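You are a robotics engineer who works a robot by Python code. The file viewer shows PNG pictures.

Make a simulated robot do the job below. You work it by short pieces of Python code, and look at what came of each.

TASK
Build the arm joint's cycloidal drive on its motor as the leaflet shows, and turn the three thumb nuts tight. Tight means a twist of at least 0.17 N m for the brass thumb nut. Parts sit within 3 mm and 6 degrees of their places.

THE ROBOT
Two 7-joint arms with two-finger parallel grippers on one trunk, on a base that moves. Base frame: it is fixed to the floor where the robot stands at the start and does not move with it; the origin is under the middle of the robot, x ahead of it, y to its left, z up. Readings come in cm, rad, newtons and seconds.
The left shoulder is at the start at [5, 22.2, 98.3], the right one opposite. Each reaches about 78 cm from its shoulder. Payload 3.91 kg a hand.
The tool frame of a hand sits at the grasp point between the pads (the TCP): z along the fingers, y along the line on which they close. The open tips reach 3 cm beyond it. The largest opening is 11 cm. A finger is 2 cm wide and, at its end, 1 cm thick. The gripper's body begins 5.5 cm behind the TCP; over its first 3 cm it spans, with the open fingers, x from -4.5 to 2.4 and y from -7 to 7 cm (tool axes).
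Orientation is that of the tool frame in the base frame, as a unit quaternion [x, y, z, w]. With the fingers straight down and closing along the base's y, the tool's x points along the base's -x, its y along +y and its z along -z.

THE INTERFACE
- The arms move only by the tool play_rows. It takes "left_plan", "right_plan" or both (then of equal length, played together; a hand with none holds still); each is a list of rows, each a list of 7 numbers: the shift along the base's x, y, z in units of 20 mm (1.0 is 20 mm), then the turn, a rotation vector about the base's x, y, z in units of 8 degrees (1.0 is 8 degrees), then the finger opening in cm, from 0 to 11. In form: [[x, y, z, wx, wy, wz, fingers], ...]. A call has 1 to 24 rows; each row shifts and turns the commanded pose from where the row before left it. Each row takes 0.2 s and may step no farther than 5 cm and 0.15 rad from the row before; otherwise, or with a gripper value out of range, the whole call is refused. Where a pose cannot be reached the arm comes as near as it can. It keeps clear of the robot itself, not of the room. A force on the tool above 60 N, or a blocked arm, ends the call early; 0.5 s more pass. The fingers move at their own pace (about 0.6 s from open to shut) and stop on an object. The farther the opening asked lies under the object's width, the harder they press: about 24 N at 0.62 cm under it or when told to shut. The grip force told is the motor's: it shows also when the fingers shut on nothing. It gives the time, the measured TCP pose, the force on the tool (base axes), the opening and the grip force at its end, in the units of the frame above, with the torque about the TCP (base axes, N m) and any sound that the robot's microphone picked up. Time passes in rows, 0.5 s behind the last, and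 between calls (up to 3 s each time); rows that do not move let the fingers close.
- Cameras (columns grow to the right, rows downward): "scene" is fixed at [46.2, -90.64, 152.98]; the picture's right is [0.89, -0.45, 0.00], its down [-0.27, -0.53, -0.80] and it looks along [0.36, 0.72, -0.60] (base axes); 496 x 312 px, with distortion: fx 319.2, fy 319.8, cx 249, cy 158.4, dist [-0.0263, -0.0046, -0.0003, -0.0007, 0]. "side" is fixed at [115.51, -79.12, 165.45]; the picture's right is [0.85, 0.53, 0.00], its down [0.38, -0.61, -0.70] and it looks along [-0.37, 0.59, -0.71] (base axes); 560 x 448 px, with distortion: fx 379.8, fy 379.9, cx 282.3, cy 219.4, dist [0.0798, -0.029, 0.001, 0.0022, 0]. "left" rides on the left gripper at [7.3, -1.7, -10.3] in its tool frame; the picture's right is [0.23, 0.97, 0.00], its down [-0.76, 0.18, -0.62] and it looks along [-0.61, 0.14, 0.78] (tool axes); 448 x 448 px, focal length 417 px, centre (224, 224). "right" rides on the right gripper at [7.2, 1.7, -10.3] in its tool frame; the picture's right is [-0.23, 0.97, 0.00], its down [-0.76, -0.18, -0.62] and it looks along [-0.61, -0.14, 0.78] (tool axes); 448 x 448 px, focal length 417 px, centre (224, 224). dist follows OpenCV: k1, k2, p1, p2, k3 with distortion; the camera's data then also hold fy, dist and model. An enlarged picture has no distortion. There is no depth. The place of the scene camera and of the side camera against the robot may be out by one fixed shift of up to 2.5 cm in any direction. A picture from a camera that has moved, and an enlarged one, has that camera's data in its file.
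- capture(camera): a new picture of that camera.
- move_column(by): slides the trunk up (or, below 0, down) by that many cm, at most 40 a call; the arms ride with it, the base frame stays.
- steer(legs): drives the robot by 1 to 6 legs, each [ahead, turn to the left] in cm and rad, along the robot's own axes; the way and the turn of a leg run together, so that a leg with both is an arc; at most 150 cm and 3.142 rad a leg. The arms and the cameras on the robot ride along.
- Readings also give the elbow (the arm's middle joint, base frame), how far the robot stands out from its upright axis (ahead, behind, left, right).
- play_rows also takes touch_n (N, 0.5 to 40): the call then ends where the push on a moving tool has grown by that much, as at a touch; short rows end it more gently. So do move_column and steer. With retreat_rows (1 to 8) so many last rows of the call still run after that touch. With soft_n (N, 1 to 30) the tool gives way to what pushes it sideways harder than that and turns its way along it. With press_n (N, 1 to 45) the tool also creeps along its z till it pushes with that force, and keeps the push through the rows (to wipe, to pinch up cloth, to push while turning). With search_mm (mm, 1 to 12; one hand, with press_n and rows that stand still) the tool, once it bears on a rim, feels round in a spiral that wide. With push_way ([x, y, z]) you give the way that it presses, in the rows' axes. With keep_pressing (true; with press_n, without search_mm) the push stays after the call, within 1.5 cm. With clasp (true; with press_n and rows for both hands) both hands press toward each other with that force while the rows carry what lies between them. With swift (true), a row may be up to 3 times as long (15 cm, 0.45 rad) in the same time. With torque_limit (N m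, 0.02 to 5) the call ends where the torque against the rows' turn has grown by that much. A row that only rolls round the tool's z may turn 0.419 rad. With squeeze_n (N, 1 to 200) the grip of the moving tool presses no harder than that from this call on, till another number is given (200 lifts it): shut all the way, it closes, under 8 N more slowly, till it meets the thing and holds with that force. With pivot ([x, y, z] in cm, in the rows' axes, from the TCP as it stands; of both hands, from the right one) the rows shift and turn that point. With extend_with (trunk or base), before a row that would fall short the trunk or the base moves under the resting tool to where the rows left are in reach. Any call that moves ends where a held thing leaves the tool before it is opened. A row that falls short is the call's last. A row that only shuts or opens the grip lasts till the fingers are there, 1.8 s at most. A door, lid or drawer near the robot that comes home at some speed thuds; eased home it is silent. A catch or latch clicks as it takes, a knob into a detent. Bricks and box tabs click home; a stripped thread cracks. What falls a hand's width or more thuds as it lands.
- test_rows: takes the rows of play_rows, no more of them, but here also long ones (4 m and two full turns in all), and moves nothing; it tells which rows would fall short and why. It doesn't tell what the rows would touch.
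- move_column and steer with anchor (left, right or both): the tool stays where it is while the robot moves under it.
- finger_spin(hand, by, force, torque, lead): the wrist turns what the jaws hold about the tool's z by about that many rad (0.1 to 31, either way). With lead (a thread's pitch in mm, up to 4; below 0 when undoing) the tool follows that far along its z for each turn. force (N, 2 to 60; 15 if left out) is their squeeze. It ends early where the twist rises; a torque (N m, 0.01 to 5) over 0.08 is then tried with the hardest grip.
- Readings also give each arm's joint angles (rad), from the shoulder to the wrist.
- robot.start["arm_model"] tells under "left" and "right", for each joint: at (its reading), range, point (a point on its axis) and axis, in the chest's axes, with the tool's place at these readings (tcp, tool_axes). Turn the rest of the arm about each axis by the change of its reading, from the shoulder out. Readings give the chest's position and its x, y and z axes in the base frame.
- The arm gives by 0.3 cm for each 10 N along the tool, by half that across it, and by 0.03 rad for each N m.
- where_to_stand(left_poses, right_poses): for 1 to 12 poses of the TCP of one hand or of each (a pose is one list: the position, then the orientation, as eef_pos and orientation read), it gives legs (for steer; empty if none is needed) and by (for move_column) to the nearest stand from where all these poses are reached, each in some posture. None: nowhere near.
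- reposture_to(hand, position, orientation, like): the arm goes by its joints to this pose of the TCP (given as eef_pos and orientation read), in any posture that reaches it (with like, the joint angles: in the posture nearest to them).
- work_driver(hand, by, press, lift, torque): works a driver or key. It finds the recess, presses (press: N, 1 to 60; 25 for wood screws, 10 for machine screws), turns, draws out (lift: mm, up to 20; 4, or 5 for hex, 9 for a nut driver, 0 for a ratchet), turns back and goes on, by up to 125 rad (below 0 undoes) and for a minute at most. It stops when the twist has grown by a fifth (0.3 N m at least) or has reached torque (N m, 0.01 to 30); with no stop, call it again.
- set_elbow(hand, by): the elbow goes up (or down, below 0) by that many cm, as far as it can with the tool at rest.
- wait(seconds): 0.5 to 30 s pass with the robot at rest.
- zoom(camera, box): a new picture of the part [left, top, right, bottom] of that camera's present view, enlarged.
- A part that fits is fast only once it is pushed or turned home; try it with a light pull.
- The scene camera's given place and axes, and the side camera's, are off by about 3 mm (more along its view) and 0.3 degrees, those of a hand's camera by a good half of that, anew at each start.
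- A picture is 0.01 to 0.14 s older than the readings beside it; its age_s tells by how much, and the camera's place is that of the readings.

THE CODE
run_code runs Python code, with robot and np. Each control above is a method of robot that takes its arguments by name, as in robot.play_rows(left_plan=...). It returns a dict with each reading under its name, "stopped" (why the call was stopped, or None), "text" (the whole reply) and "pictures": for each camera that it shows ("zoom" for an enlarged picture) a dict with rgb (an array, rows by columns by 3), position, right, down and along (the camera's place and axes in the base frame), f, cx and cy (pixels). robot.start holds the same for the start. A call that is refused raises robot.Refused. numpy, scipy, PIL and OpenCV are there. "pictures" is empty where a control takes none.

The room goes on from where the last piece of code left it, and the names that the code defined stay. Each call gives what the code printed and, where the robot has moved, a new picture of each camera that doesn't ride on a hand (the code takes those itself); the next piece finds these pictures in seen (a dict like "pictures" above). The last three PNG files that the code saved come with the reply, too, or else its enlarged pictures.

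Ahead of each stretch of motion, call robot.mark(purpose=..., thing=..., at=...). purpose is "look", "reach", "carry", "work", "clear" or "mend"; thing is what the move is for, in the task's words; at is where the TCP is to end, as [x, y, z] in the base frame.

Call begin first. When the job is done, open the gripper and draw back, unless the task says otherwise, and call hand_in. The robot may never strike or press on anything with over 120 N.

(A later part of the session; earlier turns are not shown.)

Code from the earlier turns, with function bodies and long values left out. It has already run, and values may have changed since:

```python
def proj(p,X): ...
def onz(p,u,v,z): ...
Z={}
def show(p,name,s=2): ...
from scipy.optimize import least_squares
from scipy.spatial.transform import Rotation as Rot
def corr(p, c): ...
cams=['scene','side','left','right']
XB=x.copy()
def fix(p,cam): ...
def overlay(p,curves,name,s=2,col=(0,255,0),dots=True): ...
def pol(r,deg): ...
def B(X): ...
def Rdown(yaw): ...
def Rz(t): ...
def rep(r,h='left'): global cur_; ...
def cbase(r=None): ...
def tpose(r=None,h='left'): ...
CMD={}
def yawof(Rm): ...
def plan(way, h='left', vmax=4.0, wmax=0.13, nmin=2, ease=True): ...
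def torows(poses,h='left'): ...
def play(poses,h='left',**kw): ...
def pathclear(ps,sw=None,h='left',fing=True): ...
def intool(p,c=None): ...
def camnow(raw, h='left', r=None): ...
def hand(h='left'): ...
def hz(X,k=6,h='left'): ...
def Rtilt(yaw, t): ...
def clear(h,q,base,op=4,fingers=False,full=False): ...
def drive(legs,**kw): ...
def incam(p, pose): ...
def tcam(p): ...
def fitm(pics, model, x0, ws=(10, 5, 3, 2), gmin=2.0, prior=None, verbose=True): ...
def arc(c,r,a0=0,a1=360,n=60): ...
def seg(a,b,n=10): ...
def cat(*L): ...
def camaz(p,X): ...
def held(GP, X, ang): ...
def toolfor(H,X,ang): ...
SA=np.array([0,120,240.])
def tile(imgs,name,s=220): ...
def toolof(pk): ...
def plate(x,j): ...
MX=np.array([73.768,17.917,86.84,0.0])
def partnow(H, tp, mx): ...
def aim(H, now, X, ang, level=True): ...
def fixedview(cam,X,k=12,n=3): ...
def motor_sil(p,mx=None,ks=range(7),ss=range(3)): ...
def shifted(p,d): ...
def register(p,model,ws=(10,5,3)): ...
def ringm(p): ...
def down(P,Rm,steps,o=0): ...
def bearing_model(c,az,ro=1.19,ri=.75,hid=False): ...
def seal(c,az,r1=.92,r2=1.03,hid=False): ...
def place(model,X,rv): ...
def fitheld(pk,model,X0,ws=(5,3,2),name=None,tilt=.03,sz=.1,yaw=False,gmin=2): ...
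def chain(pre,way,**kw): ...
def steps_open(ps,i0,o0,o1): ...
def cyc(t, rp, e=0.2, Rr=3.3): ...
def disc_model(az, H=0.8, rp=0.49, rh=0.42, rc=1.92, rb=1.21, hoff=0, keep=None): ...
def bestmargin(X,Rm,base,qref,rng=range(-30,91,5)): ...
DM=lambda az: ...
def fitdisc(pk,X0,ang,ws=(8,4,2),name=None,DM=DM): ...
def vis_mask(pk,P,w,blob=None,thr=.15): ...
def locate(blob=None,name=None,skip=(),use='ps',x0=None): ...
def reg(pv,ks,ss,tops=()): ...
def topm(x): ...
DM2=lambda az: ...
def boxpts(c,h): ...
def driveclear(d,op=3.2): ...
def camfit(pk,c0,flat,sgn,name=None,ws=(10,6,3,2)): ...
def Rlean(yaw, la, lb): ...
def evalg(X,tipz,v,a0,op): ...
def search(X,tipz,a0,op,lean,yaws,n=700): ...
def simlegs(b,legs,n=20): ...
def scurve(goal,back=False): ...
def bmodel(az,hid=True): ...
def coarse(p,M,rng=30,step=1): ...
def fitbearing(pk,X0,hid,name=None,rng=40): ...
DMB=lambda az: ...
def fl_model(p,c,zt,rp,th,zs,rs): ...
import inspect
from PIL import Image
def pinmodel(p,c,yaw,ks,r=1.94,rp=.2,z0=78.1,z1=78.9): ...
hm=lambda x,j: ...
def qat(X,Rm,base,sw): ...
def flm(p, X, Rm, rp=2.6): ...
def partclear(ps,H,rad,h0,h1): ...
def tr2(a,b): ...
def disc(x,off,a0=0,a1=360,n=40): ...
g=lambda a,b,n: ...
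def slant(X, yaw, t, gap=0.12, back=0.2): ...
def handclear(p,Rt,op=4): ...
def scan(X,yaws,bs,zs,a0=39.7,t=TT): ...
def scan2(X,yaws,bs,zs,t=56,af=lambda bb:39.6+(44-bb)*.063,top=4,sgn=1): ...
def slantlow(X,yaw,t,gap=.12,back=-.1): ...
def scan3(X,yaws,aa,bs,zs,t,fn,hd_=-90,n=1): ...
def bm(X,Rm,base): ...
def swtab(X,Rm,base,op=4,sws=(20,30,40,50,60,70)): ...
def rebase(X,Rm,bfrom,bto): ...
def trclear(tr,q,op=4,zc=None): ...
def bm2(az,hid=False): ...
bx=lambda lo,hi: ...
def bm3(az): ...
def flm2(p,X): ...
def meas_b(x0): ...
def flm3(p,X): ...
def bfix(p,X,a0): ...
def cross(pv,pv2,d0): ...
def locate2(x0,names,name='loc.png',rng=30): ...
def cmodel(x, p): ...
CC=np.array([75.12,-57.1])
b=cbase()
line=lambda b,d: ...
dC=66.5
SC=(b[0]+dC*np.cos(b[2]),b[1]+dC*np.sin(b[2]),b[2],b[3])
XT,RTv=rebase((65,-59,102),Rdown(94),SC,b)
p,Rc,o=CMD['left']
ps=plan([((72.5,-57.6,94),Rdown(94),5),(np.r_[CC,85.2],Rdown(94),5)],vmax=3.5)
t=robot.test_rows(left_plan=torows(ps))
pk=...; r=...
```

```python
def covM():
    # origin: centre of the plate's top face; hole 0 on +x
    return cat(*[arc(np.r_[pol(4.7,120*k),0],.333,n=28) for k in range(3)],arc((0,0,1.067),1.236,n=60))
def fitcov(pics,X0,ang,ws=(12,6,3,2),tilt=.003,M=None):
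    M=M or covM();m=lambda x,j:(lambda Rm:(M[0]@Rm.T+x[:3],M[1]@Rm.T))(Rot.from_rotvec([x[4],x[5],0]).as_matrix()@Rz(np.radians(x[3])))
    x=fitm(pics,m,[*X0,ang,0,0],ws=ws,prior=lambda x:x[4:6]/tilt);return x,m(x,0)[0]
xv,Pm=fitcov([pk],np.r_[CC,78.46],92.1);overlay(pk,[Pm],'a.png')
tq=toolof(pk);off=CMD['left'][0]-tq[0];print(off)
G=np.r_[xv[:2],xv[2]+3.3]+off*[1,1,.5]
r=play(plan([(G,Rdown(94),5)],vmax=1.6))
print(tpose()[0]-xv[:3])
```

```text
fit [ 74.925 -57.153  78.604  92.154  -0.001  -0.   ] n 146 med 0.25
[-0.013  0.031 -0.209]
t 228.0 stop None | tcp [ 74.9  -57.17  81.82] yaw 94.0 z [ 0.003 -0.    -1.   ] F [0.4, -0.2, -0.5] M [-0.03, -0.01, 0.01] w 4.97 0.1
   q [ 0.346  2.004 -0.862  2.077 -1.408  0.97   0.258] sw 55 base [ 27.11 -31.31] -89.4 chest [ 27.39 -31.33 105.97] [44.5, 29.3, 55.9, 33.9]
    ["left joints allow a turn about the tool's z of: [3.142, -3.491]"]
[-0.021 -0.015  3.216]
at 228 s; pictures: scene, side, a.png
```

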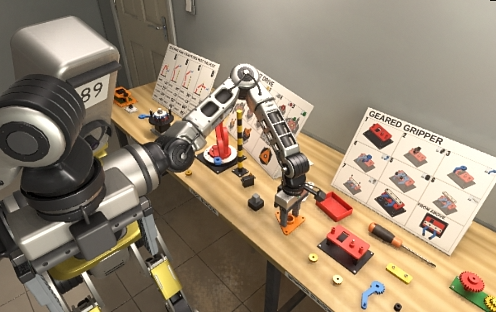

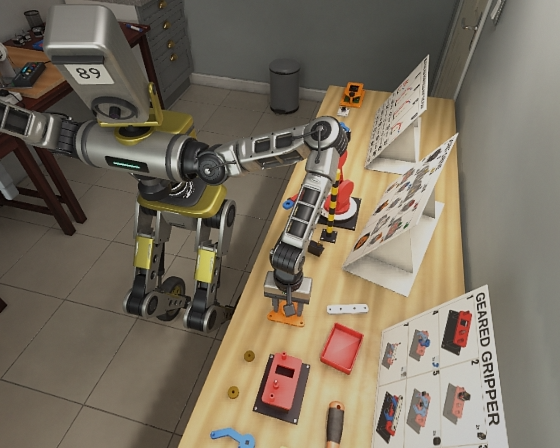

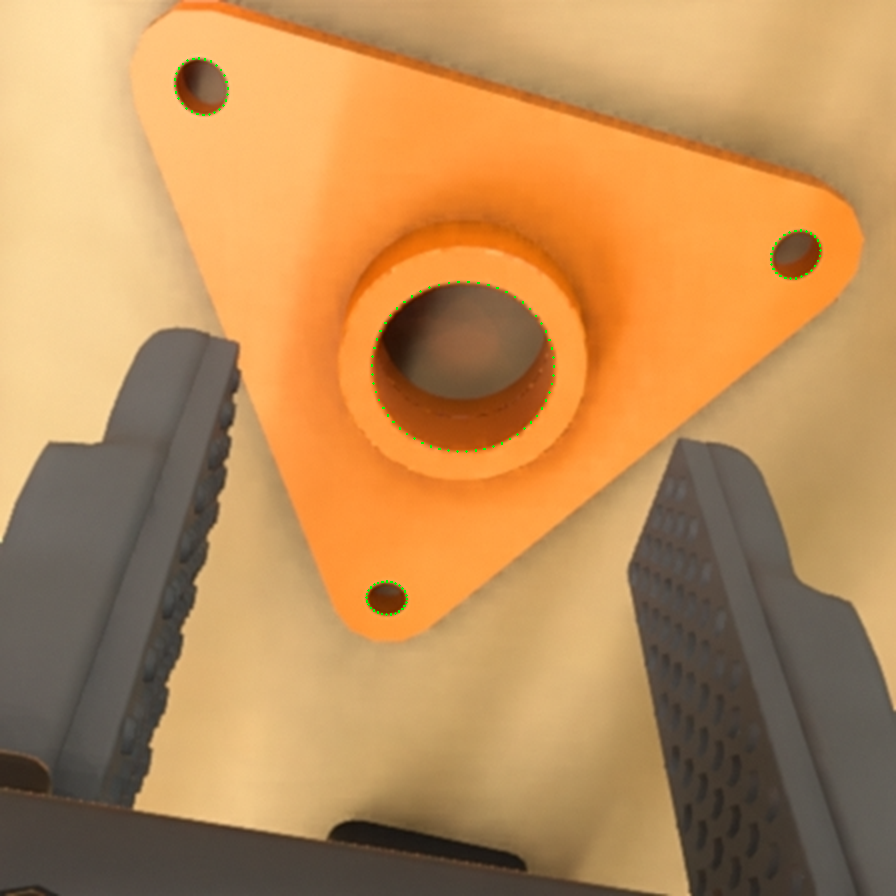

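```python
p,Rc,o=CMD['left']
r=play([(p,Rc,0)],squeeze_n=20)
def covpics():
    tq=tpose();pw=tcam(hand());return pw
pw=tcam(hand());GP=toolof(pw)
def covM2():return cat(*[arc(np.r_[pol(4.7,120*k),0],.333,n=28) for k in range(3)],arc((0,0,1.067),1.236,n=60))
pics=[tcam(hz(B(np.r_[xv[:2]+pol(4.7,xv[3]+120*k),xv[2]]),5)) for k in range(3)]+[tcam(hz(B(xv[:3]+[0,0,1.07]),4))]
Ms=[arc(np.r_[pol(4.7,120*k),0],.333,n=40) for k in range(3)]+[arc((0,0,1.067),1.236,n=60)]
def cpose(x):return x[:3],Rot.from_rotvec([x[4],x[5],0]).as_matrix()@Rz(np.radians(x[3]))
def cm(x,j):X,Rm=cpose(x);return Ms[j][0]@Rm.T+X,Ms[j][1]@Rm.T
xw=fitm(pics,cm,xv,ws=(10,5,3,2),prior=lambda x:x[4:6]/.003)
tile([overlay(pics[j],[cm(xw,j)[0]],None) for j in range(4)],'b.png',330);show(pw,'a.png',2)
HC=held(GP,xw[:3],xw[3]);print(HC[0])
```

```text
t 229.1 stop None | tcp [ 74.9  -57.17  81.82] yaw 94.0 z [ 0.003 -0.    -1.   ] F [0.0, -0.3, -0.7] M [-0.01, 0.0, -0.01] w 3.31 19.5
   q [ 0.346  2.004 -0.862  2.077 -1.408  0.97   0.258] sw 55 base [ 27.11 -31.31] -89.4 chest [ 27.38 -31.33 105.97] [44.5, 29.3, 55.9, 33.9]
    ["left joints allow a turn about the tool's z of: [3.142, -3.491]"]
fit [ 74.919 -57.147  78.504  92.029   0.     -0.002] n 182 med 0.58
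[-0.029  0.01   3.31 ]
at 229 s; pictures: scene, side, b.png, a.png
```

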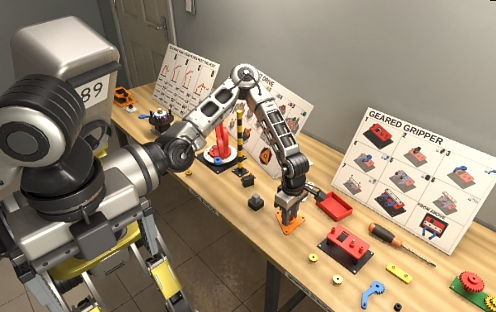

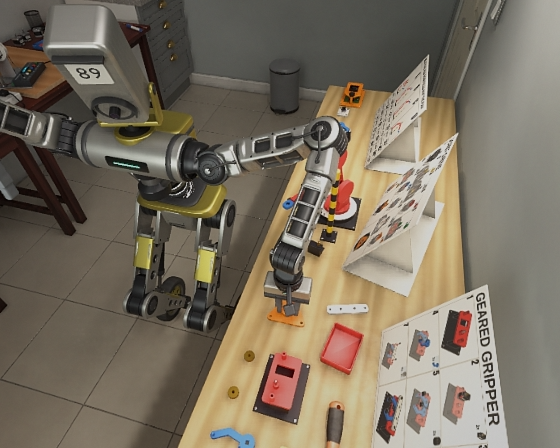

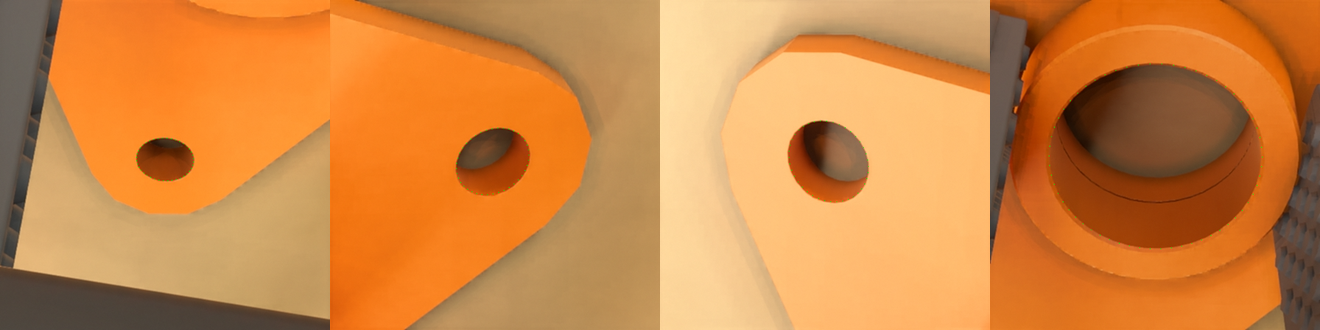

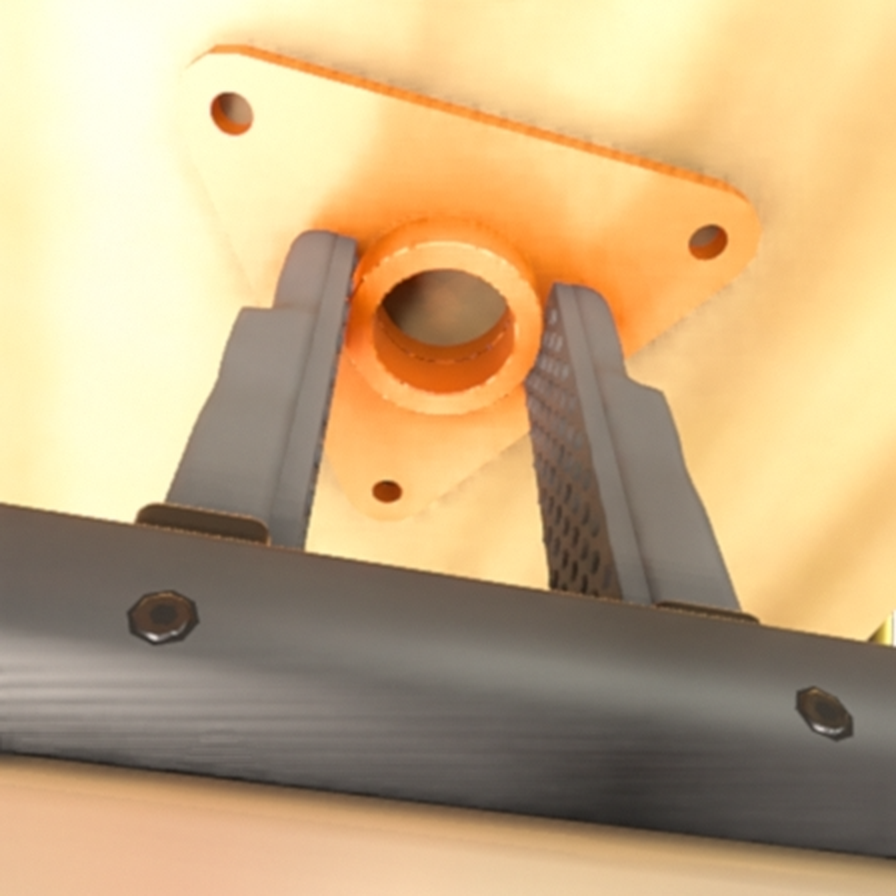

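```python
Ph,Rh=toolfor(HC,np.r_[MX[:2]+[-.1,0],90.9],120);print(Ph,yawof(Rh))
p,Rc,o=CMD['left'];b=cbase()
XT=np.array([64.5,-59.5,102.3])
ps=plan([(p+[-.3,0,4],Rc,0),((70.5,-58,95),Rdown(108),0),(XT,Rh,0)],vmax=3.5);pathclear([(a,b_,3.3) for a,b_,c in ps],(55,65));partclear(ps,HC,5.6,-.6,1.1)
t=robot.test_rows(left_plan=torows(ps));print(t['text'])
def partdrive(H,rad,h0,h1,d):
    b=cbase();p,Rm=tpose();partclear([(p+np.r_[pol(s,np.degrees(b[2])),0],Rm,0) for s in np.linspace(0,d,40)],H,rad,h0,h1)
robot.mark(purpose='carry',thing='orange cover',at=[float(v) for v in B(np.r_[MX[:2],91.3])])
if t['text'].startswith('every'):
    r=play(ps);c=trclear(line(cbase(),-78),np.array(cur_['left_joint angles']),3.3);print(c);partdrive(HC,5.6,-.6,1.1,-78)
```

```text
[73.682 17.895 94.21 ] 121.93546451159507
{55: (9.0, 'upper:post', 0.21), 65: (5.1, 'upper:post', 0.36)}
part gap (np.float64(4.4), np.str_('block'), [74.8, -57.1, 80.6])
every row is in reach
t 231.3 stop None | tcp [ 64.29 -59.48 102.47] yaw 121.6 z [ 0.008  0.004 -1.   ] F [0.4, 0.3, -0.9] M [0.04, 0.01, -0.03] w 3.31 19.1
   q [ 0.297  2.314 -0.14   2.142 -0.855  1.386  0.871] sw 58 base [ 27.11 -31.31] -89.4 chest [ 27.38 -31.34 105.93] [44.5, 29.3, 51.5, 33.9]
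    ["left joints allow a turn about the tool's z of: [4.189, -2.269]"]
(6.111277906844392, 'fing:tip', [27.0, -0.0])
part gap (np.float64(3.8), np.str_('toy'), [63.9, -26.1, 99.2])
at 231 s; pictures: scene, side
```

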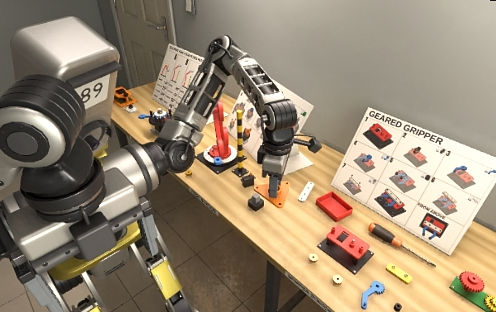

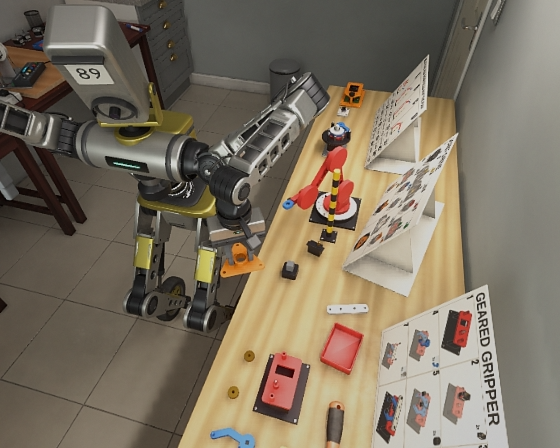

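```python
r=drive([(-76,0)])
ps=plan([((71.5,17.6,98),Rh,0),(Ph,Rh,0)],vmax=3.0);pathclear([(a,b_,3.3) for a,b_,c in ps],(55,65));t=robot.test_rows(left_plan=torows(ps));print(t['text'])
print([(a+b_@HC[0]).round(1).tolist() for a,b_,c in ps])
if t['text'].startswith('every') and not r['stopped']:
    r=play(ps)
    pw=tcam(hand());show(pw,'a.png',2)
    pv=fixedview('side',np.r_[MX[:2],89],k=14,n=3);show(pv,'b.png',2)
    pv2=fixedview('scene',np.r_[MX[:2],89],k=14,n=3);show(pv2,'c.png',2)
```

```text
t 235.5 stop None | tcp [ 63.55  16.1  102.38] yaw 121.5 z [ 0.006  0.005 -1.   ] F [0.5, -0.2, -0.7] M [0.01, -0.02, 0.02] w 3.31 18.8
   q [ 0.297  2.314 -0.143  2.142 -0.855  1.386  0.869] sw 58 base [26.6  44.33] -89.7 chest [ 26.57  44.3  105.91] [44.5, 29.3, 51.5, 33.9]
{55: (14.7, 'fing:P', 0.2), 65: (14.7, 'fing:P', 0.35)}
every row is in reach
[[64.6, 16.4, 98.8], [66.7, 16.8, 98.1], [68.9, 17.2, 96.9], [70.7, 17.5, 95.4], [72.3, 17.7, 93.7], [73.3, 17.9, 91.9], [73.7, 17.9, 90.9]]
t 237.4 stop None | tcp [73.8  17.9  94.31] yaw 121.7 z [ 0.001  0.002 -1.   ] F [-0.4, -0.3, -0.3] M [-0.01, -0.01, 0.02] w 3.31 18.8
   q [ 0.464  2.194 -0.642  2.058 -1.107  1.258  0.623] sw 60 base [26.6  44.36] -89.7 chest [ 26.57  44.35 105.91] [44.5, 29.3, 54.6, 33.9]
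    ["left joints allow a turn about the tool's z of: [3.665, -2.618]"]
at 237 s; pictures: scene, side, a.png, b.png, c.png
```

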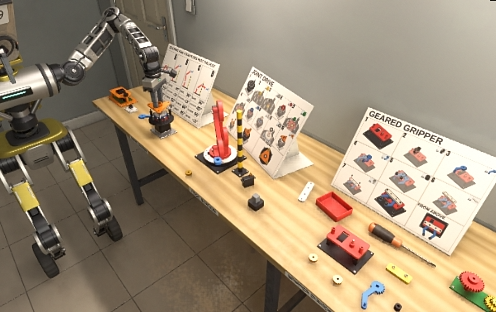

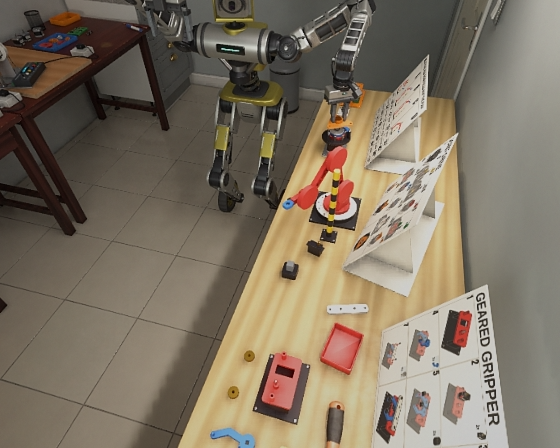

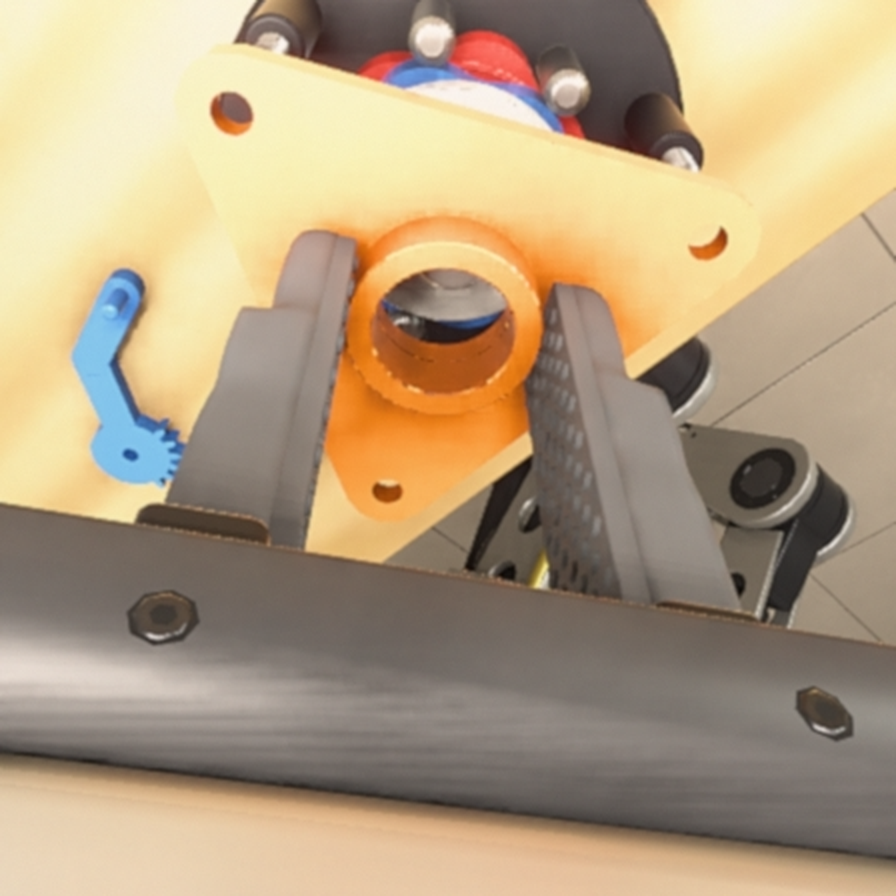

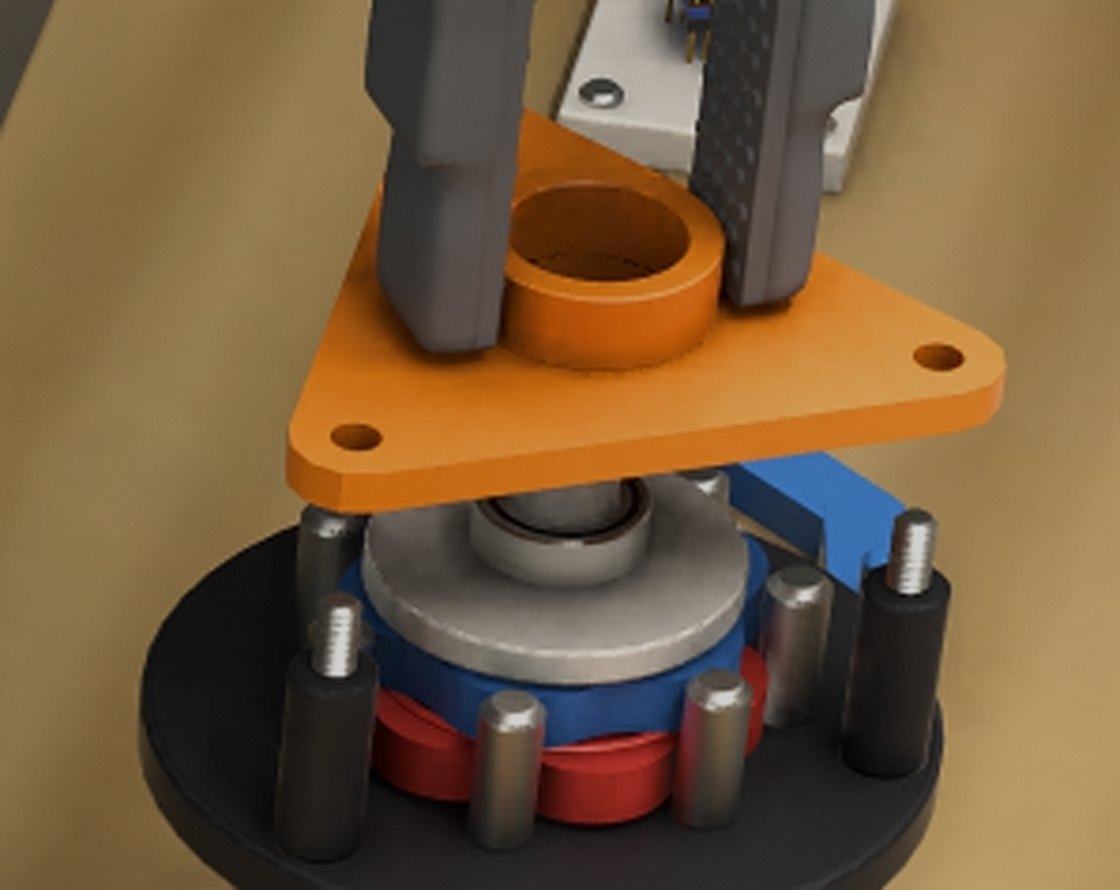

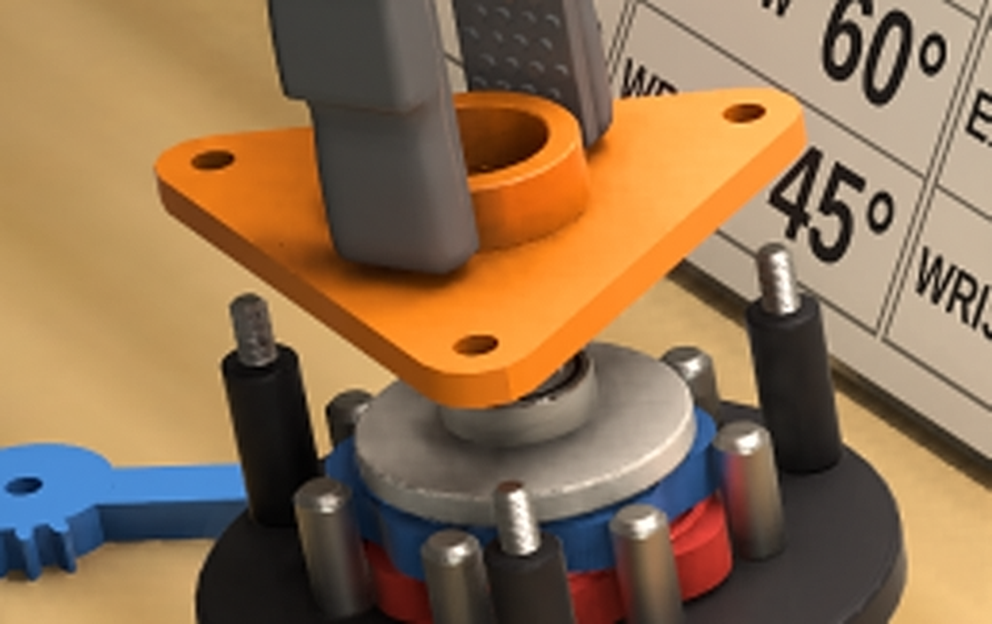

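```python
_vm=vis_mask
def vis_mask(pk,P,w,blob=None,thr=.15):
    if blob is None or blob[1]!='tri':return _vm(pk,P,w,blob,thr)
    ok=_vm(pk,P,w,None,thr);tp,Rm=toolof(pk);H=blob[0];o=np.array(pk['position']);X=tp+Rm@H[0];Rp=Rm@H[1]
    oo=(o-X)@Rp;PP_=(P-X)@Rp
    for z in(0,-.6):
        Q=oo+(PP_-oo)*((z-oo[2])/(PP_[:,2]-oo[2]))[:,None]
        d=np.max([Q[:,:2]@pol(1,60+120*k)-3.27 for k in range(3)]+[np.hypot(Q[:,0],Q[:,1])-5.65],0);ok&=d>thr
    return ok
def covslip():
    tq=tpose();X=tq[0]+tq[1]@HC[0];Rm=tq[1]@HC[1]
    pics=[tcam(hz(B(X+Rm@np.r_[pol(4.7,120*k),0]),5)) for k in range(3)]+[tcam(hz(B(X+[0,0,1.07]),4))];tq=toolof(pics[0]);X=tq[0]+tq[1]@HC[0];Rm=tq[1]@HC[1]
    ang=np.degrees(np.arctan2(Rm[1,0],Rm[0,0]));x0=np.r_[X,ang,-Rm[1,2],Rm[0,2]]
    x=fitm(pics,cm,x0,ws=(4,3,2),prior=lambda x:(x[4:6]-x0[4:6])/.01,verbose=False);print('slip',(x-x0).round(3));return pics
mx,tp=locate((HC,'tri',0,0),'loc.png',use='p');now=partnow(HC,tp,mx);pics=covslip()
pw=tcam(hand());overlay(pw,[arc(mx[:3]+[0,0,84.573-86.839],5.513,n=100)[0]]+[arc(np.r_[mx[:2]+pol(4.698,SA[k]+mx[3]),mx[2]+.56],.58,n=24)[0] for k in range(3)],'a.png')
def fixcov(z0):
    out=[]
    for cam,ks in(('side',(0,2)),('scene',(0,1,2))):
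        pv=fixedview(cam,np.r_[MX[:2],88.5],k=14,n=4)
        def sm(x,j):
            L=[]
            for k in ks:
                c=x[:2]+pol(4.698,SA[k]);az=camaz(pv,c)
                L+=[seg(np.r_[c+pol(.6,az+sg),85.3],np.r_[c+pol(.6,az+sg),87.1],14) for sg in(-90,90)]
            return cat(*L,arc((*x[:2],84.1),5.513,camaz(pv,x)-60,camaz(pv,x)+60,30))
        out.append(pv)
    return out
```

```text
Traceback (most recent call last):
  File "code75", line 3, in vis_mask
    tp,Rm=toolof(pk);o=np.array(pk['position']);s=np.linspace(.1,.985,100);S=(o+(P-o)[:,None]*s[None,:,None]).reshape(-1,3);Pt=(S-tp)@Rm
          ~~~~~~^^^^
  File "code53", line 15, in toolof
    c=intool(pk);A=np.stack([pk['right'],pk['down'],pk['along']],1);C=np.stack([c['right'],c['down'],c['along']],1);Rm=A@C.T
  File "code36", line 4, in intool
    q=dict(p);q.update(CN);return corr(q,HC if c is None else c)
                                  ~~~~^^^^^^^^^^^^^^^^^^^^^^^^^^
  File "code13", line 49, in corr
    q=dict(p);q['position']=np.array(p['position'])+A@c[:3]
                                                    ~^~~~~~
ValueError: setting an array element with a sequence. The requested array has an inhomogeneous shape after 2 dimensions. The detected shape was (2, 3) + inhomogeneous part.
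at 237 s; pictures: none, as the robot has not moved
```

```python
HCV=HC
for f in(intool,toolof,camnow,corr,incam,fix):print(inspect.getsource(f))
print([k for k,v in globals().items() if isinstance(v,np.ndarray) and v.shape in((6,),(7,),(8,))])
import linecache
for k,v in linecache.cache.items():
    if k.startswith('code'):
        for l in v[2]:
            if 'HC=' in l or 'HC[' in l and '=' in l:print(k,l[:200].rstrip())
Image.fromarray(seen['scene']['rgb']).save('scene.png')
```

```text
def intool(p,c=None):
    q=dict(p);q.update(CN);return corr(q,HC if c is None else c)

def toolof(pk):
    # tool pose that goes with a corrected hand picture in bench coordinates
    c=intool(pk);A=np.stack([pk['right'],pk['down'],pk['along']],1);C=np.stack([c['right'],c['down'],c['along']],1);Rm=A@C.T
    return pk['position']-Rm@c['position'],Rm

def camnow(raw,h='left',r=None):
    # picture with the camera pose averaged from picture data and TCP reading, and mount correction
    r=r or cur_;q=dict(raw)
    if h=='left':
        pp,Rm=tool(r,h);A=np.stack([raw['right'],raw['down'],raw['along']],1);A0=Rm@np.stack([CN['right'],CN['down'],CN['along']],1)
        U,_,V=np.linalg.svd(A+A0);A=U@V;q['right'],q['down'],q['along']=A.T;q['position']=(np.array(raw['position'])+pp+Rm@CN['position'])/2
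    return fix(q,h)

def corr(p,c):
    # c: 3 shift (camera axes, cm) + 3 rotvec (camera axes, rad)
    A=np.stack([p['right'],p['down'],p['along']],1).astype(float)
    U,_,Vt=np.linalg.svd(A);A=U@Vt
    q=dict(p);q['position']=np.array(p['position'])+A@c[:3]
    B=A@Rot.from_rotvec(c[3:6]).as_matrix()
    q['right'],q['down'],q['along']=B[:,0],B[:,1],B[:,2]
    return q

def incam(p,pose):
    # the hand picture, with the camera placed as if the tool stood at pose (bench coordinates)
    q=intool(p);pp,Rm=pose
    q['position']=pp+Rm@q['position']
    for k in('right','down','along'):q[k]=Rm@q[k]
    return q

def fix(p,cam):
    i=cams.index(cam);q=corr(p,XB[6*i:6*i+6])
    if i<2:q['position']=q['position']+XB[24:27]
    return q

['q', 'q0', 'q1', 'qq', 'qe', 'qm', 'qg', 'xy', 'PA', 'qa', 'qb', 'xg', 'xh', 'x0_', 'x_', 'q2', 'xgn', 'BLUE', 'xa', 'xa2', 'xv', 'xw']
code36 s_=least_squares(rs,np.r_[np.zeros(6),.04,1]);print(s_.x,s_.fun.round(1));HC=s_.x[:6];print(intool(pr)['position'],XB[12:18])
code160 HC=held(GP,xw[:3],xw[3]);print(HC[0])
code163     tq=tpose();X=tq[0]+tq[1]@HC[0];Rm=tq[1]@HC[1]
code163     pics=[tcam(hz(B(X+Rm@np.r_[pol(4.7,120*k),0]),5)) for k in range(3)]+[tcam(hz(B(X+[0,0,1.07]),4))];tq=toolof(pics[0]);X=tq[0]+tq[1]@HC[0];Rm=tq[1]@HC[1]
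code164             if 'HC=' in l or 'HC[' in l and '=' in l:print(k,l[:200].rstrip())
at 237 s; pictures: scene.png
```

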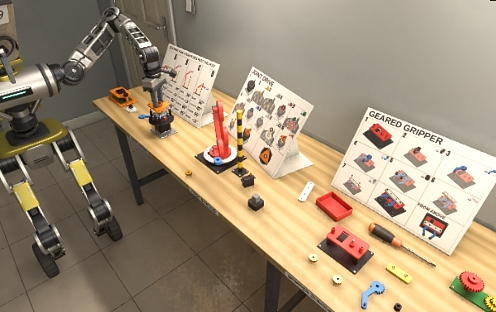

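```python
print(XB[12:18],cams)
def res(c):
    global HC
    HC=c;p_,R_=toolof(pics[0]);return np.r_[p_-GP[0],Rot.from_matrix(R_@GP[1].T).as_rotvec()*10]
s=least_squares(res,XB[12:18].copy());print(s.x,s.fun.round(5))
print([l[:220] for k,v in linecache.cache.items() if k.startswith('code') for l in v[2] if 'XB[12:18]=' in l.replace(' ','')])
HC=XB[12:18].copy() if np.abs(s.x-XB[12:18]).max()<2e-3 else s.x
print(toolof(Z['fl4'])[0],'(was 110.937 32.45 83.563)')
def covslip():
    tq=tpose();X=tq[0]+tq[1]@HCV[0];Rm=tq[1]@HCV[1]
    pics=[tcam(hz(B(X+Rm@np.r_[pol(4.7,120*k),0]),5)) for k in range(3)]+[tcam(hz(B(X+[0,0,1.07]),4))];tq=toolof(pics[0]);X=tq[0]+tq[1]@HCV[0];Rm=tq[1]@HCV[1]
    ang=np.degrees(np.arctan2(Rm[1,0],Rm[0,0]));x0=np.r_[X,ang,-Rm[1,2],Rm[0,2]]
    x=fitm(pics,cm,x0,ws=(4,3,2),prior=lambda x:(x[4:6]-x0[4:6])/.01,verbose=False);print('slip',(x-x0).round(3));return pics
mx,tp=locate((HCV,'tri',0,0),'loc.png',use='p');now=partnow(HCV,tp,mx);pcs=covslip()
pw=tcam(hand());overlay(pw,[arc(mx[:3]+[0,0,84.573-86.839],5.513,n=100)[0]]+[arc(np.r_[mx[:2]+pol(4.698,SA[k]+mx[3]),mx[2]+.56],.58,n=24)[0] for k in range(3)],'a.png')
```

```text
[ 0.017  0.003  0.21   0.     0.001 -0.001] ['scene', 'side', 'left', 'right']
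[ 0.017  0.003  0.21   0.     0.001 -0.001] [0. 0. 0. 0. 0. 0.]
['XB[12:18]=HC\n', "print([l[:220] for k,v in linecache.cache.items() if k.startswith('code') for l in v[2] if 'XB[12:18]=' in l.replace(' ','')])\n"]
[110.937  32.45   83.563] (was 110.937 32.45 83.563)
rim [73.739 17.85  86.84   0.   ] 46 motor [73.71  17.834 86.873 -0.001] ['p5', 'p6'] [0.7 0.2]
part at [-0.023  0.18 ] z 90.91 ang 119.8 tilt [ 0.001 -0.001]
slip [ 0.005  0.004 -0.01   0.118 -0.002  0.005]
at 237 s; pictures: loc.png, a.png
```

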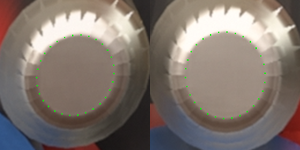

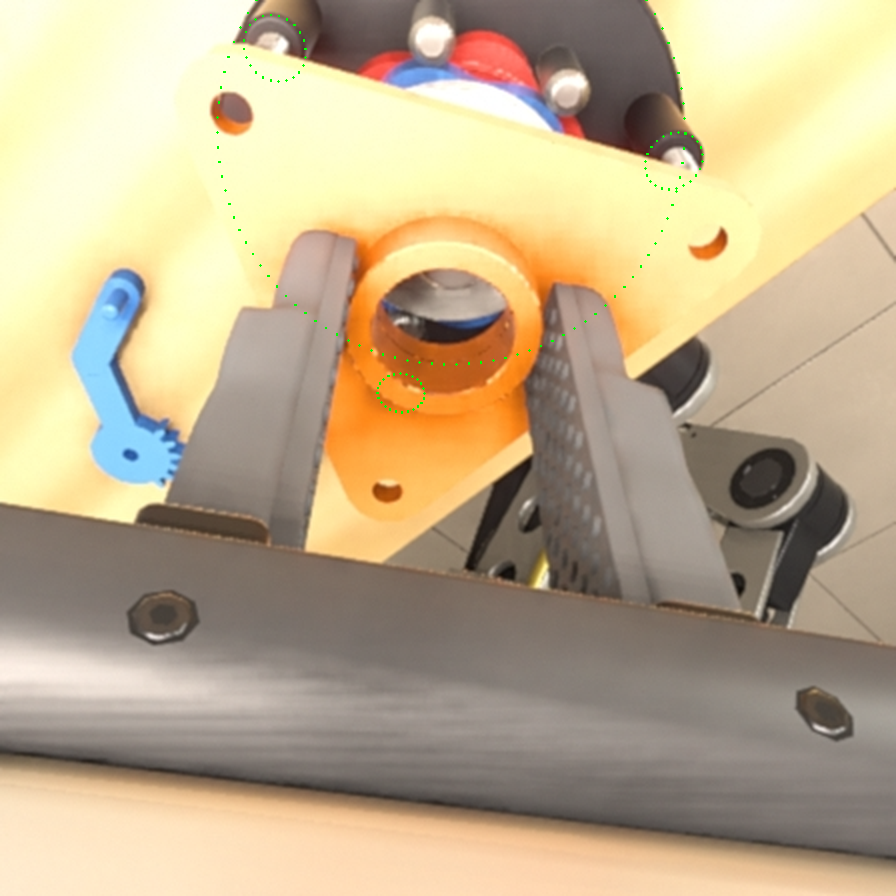

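```python
P,Rn=aim(HCV,now,np.r_[MX[:2],89.3],119.95)
r=play(plan([(P,Rn,0)],vmax=.8))
mx,tp=locate((HCV,'tri',0,0),'loc.png',use='p');now=partnow(HCV,tp,mx);pcs=covslip()
tile([overlay(pcs[j],[arc(np.r_[mx[:2]+pol(4.698,(120+120*j)+mx[3]),mx[2]+1.65],.196,n=24)[0]],None) for j in range(3)],'a.png',440)
pv=fixedview('side',np.r_[MX[:2],88.5],k=14,n=3);pv2=fixedview('scene',np.r_[MX[:2],88.5],k=14,n=3)
im=Image.new('RGB',(1120+992,896));im.paste(overlay(pv,[],None),(0,0));im.paste(overlay(pv2,[],None),(1120,0));im.save('b.png')
```

```text
t 238.7 stop None | tcp [73.65 17.79 92.61] yaw 121.9 z [ 0.004  0.002 -1.   ] F [0.4, 0.5, -0.4] M [0.02, 0.0, -0.01] w 3.31 18.8
   q [ 0.443  2.169 -0.663  2.065 -1.141  1.218  0.641] sw 60 base [26.6  44.36] -89.7 chest [ 26.57  44.34 105.91] [44.5, 29.3, 54.6, 33.9]
    ["left joints allow a turn about the tool's z of: [3.665, -2.618]"]
rim [73.694 17.879 86.908 -0.   ] 54 motor [73.681 17.877 86.905 -0.142] ['p6'] [0.1]
part at [-0.012 -0.052] z 89.29 ang 120.0 tilt [ 0.    -0.001]
slip [ 0.005  0.005 -0.01   0.128 -0.003  0.006]
at 239 s; pictures: scene, side, loc.png, a.png
```

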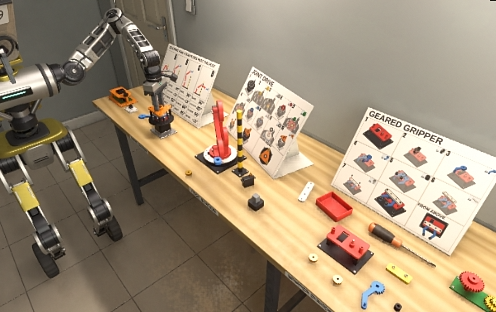

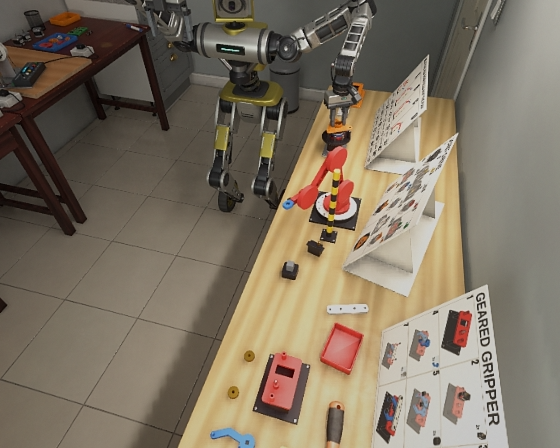

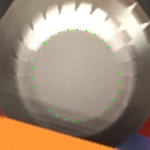

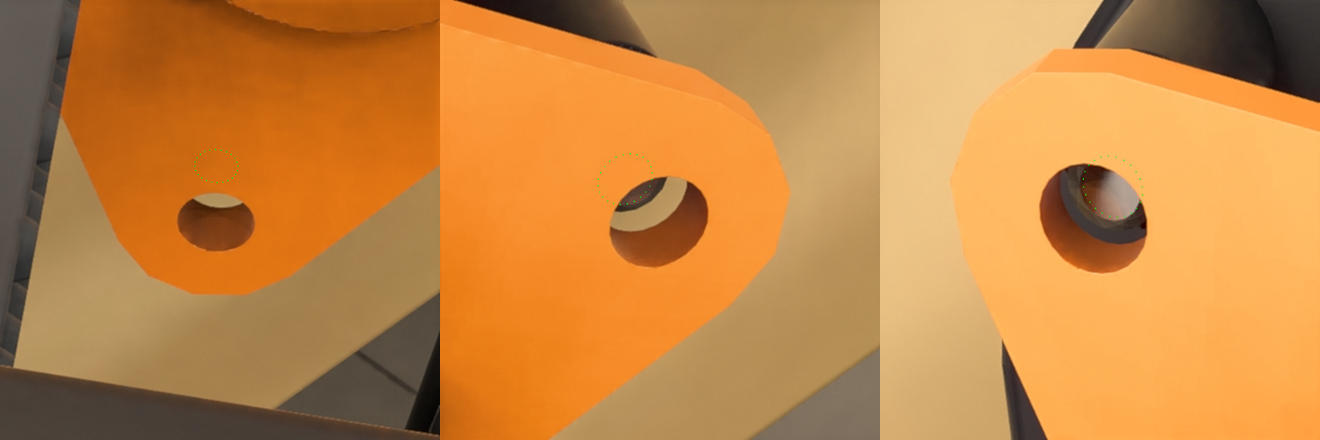

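```python
p,Rc,o=CMD['left'];P=p+[0.0,.055,-.08]
r=play(down(P,Rc,[.12,.12,.15,.2,.2,.2,.15,.12,.1,.1,.1]),touch_n=5)
mx,tp=locate((HCV,'tri',0,0),'loc.png',use='p');now=partnow(HCV,tp,mx);pcs=covslip()
tile([overlay(pcs[j],[],None) for j in range(4)],'a.png',330)
pv=fixedview('side',np.r_[MX[:2],87.5],k=14,n=3);show(pv,'b.png',2)
```

```text
t 241.4 stop stopped in row 11 (left hand): the force on the tool changed by as much as was asked; the commanded pose now lies on the row's line, as far along as the tool got | tcp [73.66 17.83 91.47] yaw 121.7 z [ 0.004  0.002 -1.   ] F [0.3, 0.0, 0.9] M [0.02, -0.06, -0.02] w 3.31 18.7
   q [ 0.431  2.157 -0.686  2.075 -1.168  1.187  0.653] sw 59 base [26.6  44.36] -89.7 chest [ 26.57  44.34 105.9 ] [44.5, 29.3, 54.6, 33.9]
    ["left joints allow a turn about the tool's z of: [3.665, -2.618]", "stopped in row 11 (left hand): the force on the tool changed by as much as was asked; the commanded pose now lies on the row's line, as far along as the tool got"]
rim [73.674 17.896 86.906 -0.   ] 59 motor [73.676 17.896 86.903  0.   ] [] []
part at [-0.047 -0.016] z 88.11 ang 119.8 tilt [-0.    -0.002]
slip [ 0.     0.01  -0.025  0.075 -0.004  0.003]
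at 241 s; pictures: scene, side, a.png, b.png
```

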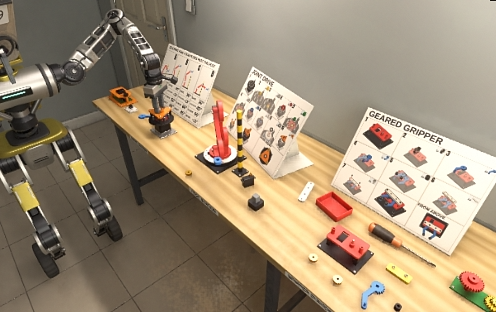

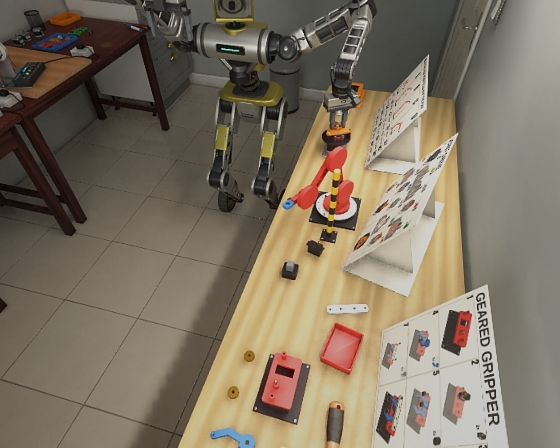

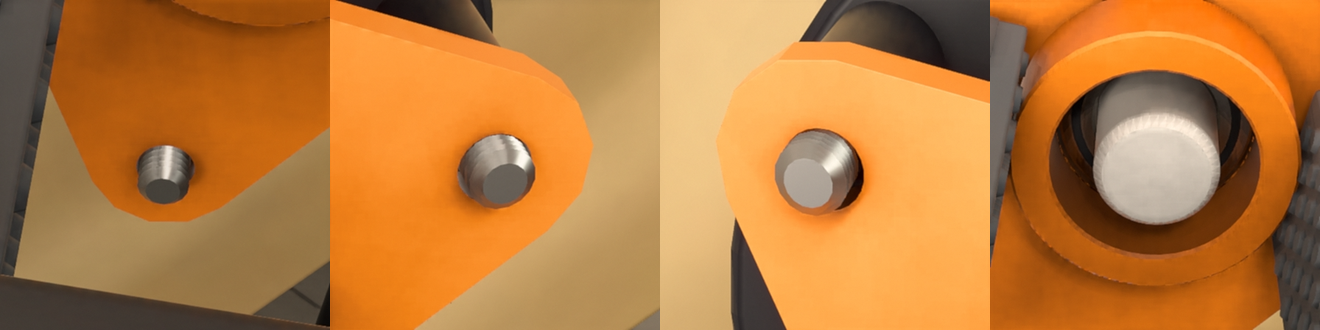

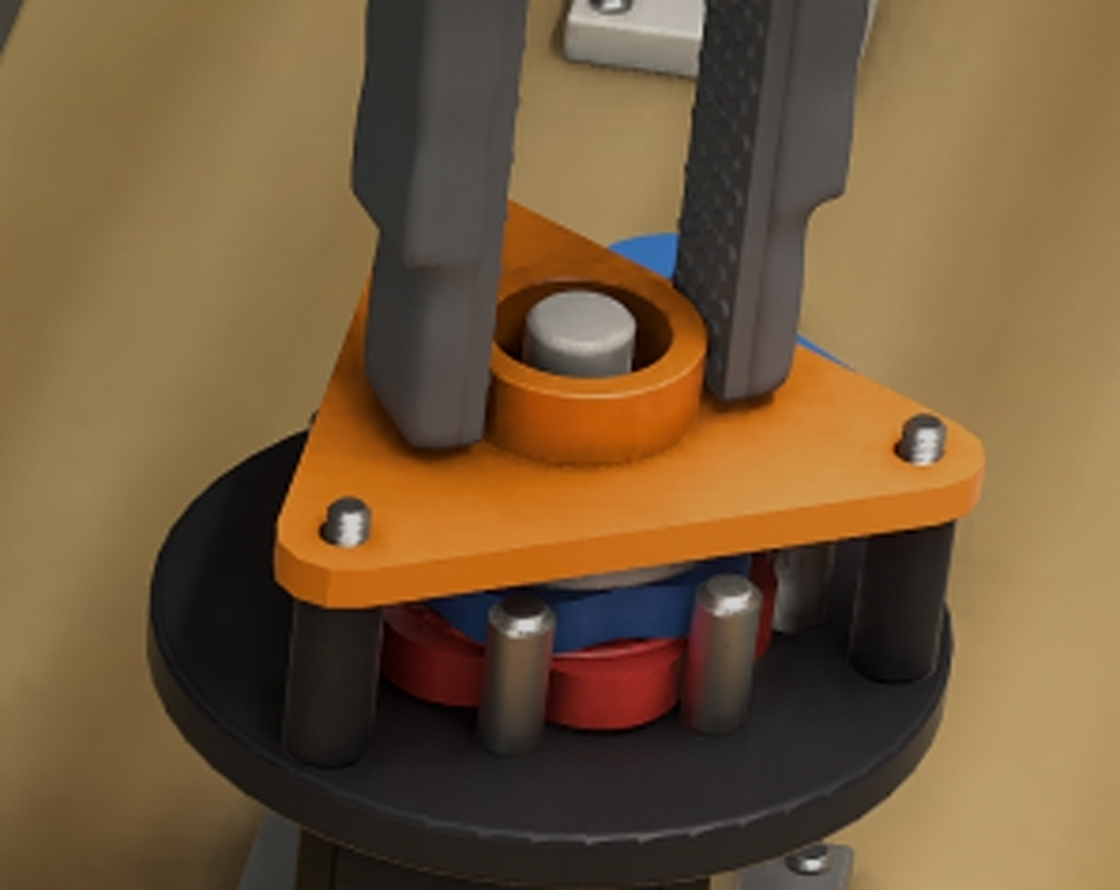

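```python
pn=Z['nutside']
def nutside(x,j=0,p=None):
    p=p or pn;c=x[:2];az=camaz(p,c);L=[arc((*c,x[2]),x[3],n=30),arc((*c,x[2]),x[4]-.02,az+110,az+250,24),arc((*c,x[2]),x[4]-.02,az-70,az+70,24),arc((*c,x[5]),x[4]-.02,az-70,az+70,24),arc((*c,x[6]),x[7],az-60,az+60,20)]
    for sg in(-87,87):L+=[seg(np.r_[c+pol(x[4],az+sg),x[5]+.1],np.r_[c+pol(x[4],az+sg),x[2]-.1],8),seg(np.r_[c+pol(x[7],az+sg),x[6]+.04],np.r_[c+pol(x[7],az+sg),x[6]+.14],4)]
    return cat(*L)
X0=onz(pn,452/2,628/2,79.2);print(X0)
xn=fitm([pn],nutside,[*X0,.32,1.22,78.42,77.9,.6],ws=(10,6,4,3),gmin=1,prior=lambda x:np.r_[(x[6]-77.88)/.003])
overlay(pn,[nutside(xn)[0]],'a.png')
NUT=[]
for X in[(64.85,-16.1),(69.4,-71.6),(68.7,-80.3)]:
    pv=fixedview('scene',np.r_[X,79],k=20,n=3);M=arc((*X,79.25),.32,n=24);X1=onz(pv,*(proj(pv,np.r_[X,79.25])+coarse(pv,M,40)),79.25)
    f=fitm([pv],lambda x,j:arc((*x,79.25),.32,n=24),X1[:2],ws=(3,2));NUT.append(f)
b=cbase()
for d in(5,8,11):
    bs=(b[0]+d*np.cos(b[2]),b[1]+d*np.sin(b[2]),b[2],b[3]);print(d)
    for X,y in[((64.85,-15.9,81.6),105),((65,-15.9,92),105),((*(MX[:2]+pol(4.7,240)),92),105)]:swtab(np.array(X),Rdown(y),bs,4,(40,50,60,70,80))
for bb in(-26,-32,-38):
    print(bb);swtab(np.array((69.4,-71.3,81.6)),Rdown(100),(27,bb,b[2],b[3]),4,(40,50,60,70,80))
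```

```text
[ 64.77  -15.802  79.2  ]
fit [ 64.787 -15.67   79.173   0.323   1.25   78.369  77.88    0.599] n 147 med 0.35
fit [ 64.821 -16.122] n 24 med 0.1
fit [ 69.4   -71.626] n 24 med 0.09
fit [ 68.718 -80.341] n 24 med 0.09
5
[ 64.8 -15.9  81.6] 40:- 50:- 60:- 70:- 80:-
[ 65.  -15.9  92. ] 40:-0.00/4.7cam:toy 50:0.07/4.7cam:toy 60:0.02/4.7cam:toy 70:- 80:-
[71.4 13.8 92. ] 40:0.14/15.3fing:P 50:0.26/15.3fing:P 60:0.35/15.2fing:P 70:0.35/15.2fing:P 80:0.35/15.2fing:P
8
[ 64.8 -15.9  81.6] 40:0.03/-0.2cam:tip 50:- 60:- 70:- 80:-
[ 65.  -15.9  92. ] 40:0.05/4.7cam:toy 50:0.14/4.7cam:toy 60:0.13/4.7cam:toy 70:0.01/4.7cam:toy 80:-
[71.4 13.8 92. ] 40:0.09/15.3fing:P 50:0.20/15.3fing:P 60:0.27/15.2fing:P 70:0.27/15.2fing:P 80:0.27/15.2fing:P
11
[ 64.8 -15.9  81.6] 40:0.13/-0.2cam:tip 50:0.06/-0.2cam:tip 60:- 70:- 80:-
[ 65.  -15.9  92. ] 40:0.10/4.7cam:toy 50:0.20/4.7cam:toy 60:0.24/4.7cam:toy 70:0.11/4.7cam:toy 80:-
[71.4 13.8 92. ] 40:0.03/15.3fing:P 50:0.13/15.3fing:P 60:0.20/15.3fing:P 70:0.20/15.2fing:P 80:0.20/15.2fing:P
-26
[ 69.4 -71.3  81.6] 40:0.25/15.3upper:tip 50:0.20/14.5upper:tip 60:0.09/13.3upper:tip 70:- 80:-
-32
[ 69.4 -71.3  81.6] 40:0.32/16.7upper:tip 50:0.46/16.0upper:tip 60:0.40/14.7upper:post 70:0.22/12.4upper:post 80:-
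-38
[ 69.4 -71.3  81.6] 40:0.37/19.0upper:tip 50:0.51/18.3upper:tip 60:0.52/16.1upper:post 70:0.52/13.3upper:post 80:0.52/11.1upper:post
at 241 s; pictures: a.png
```

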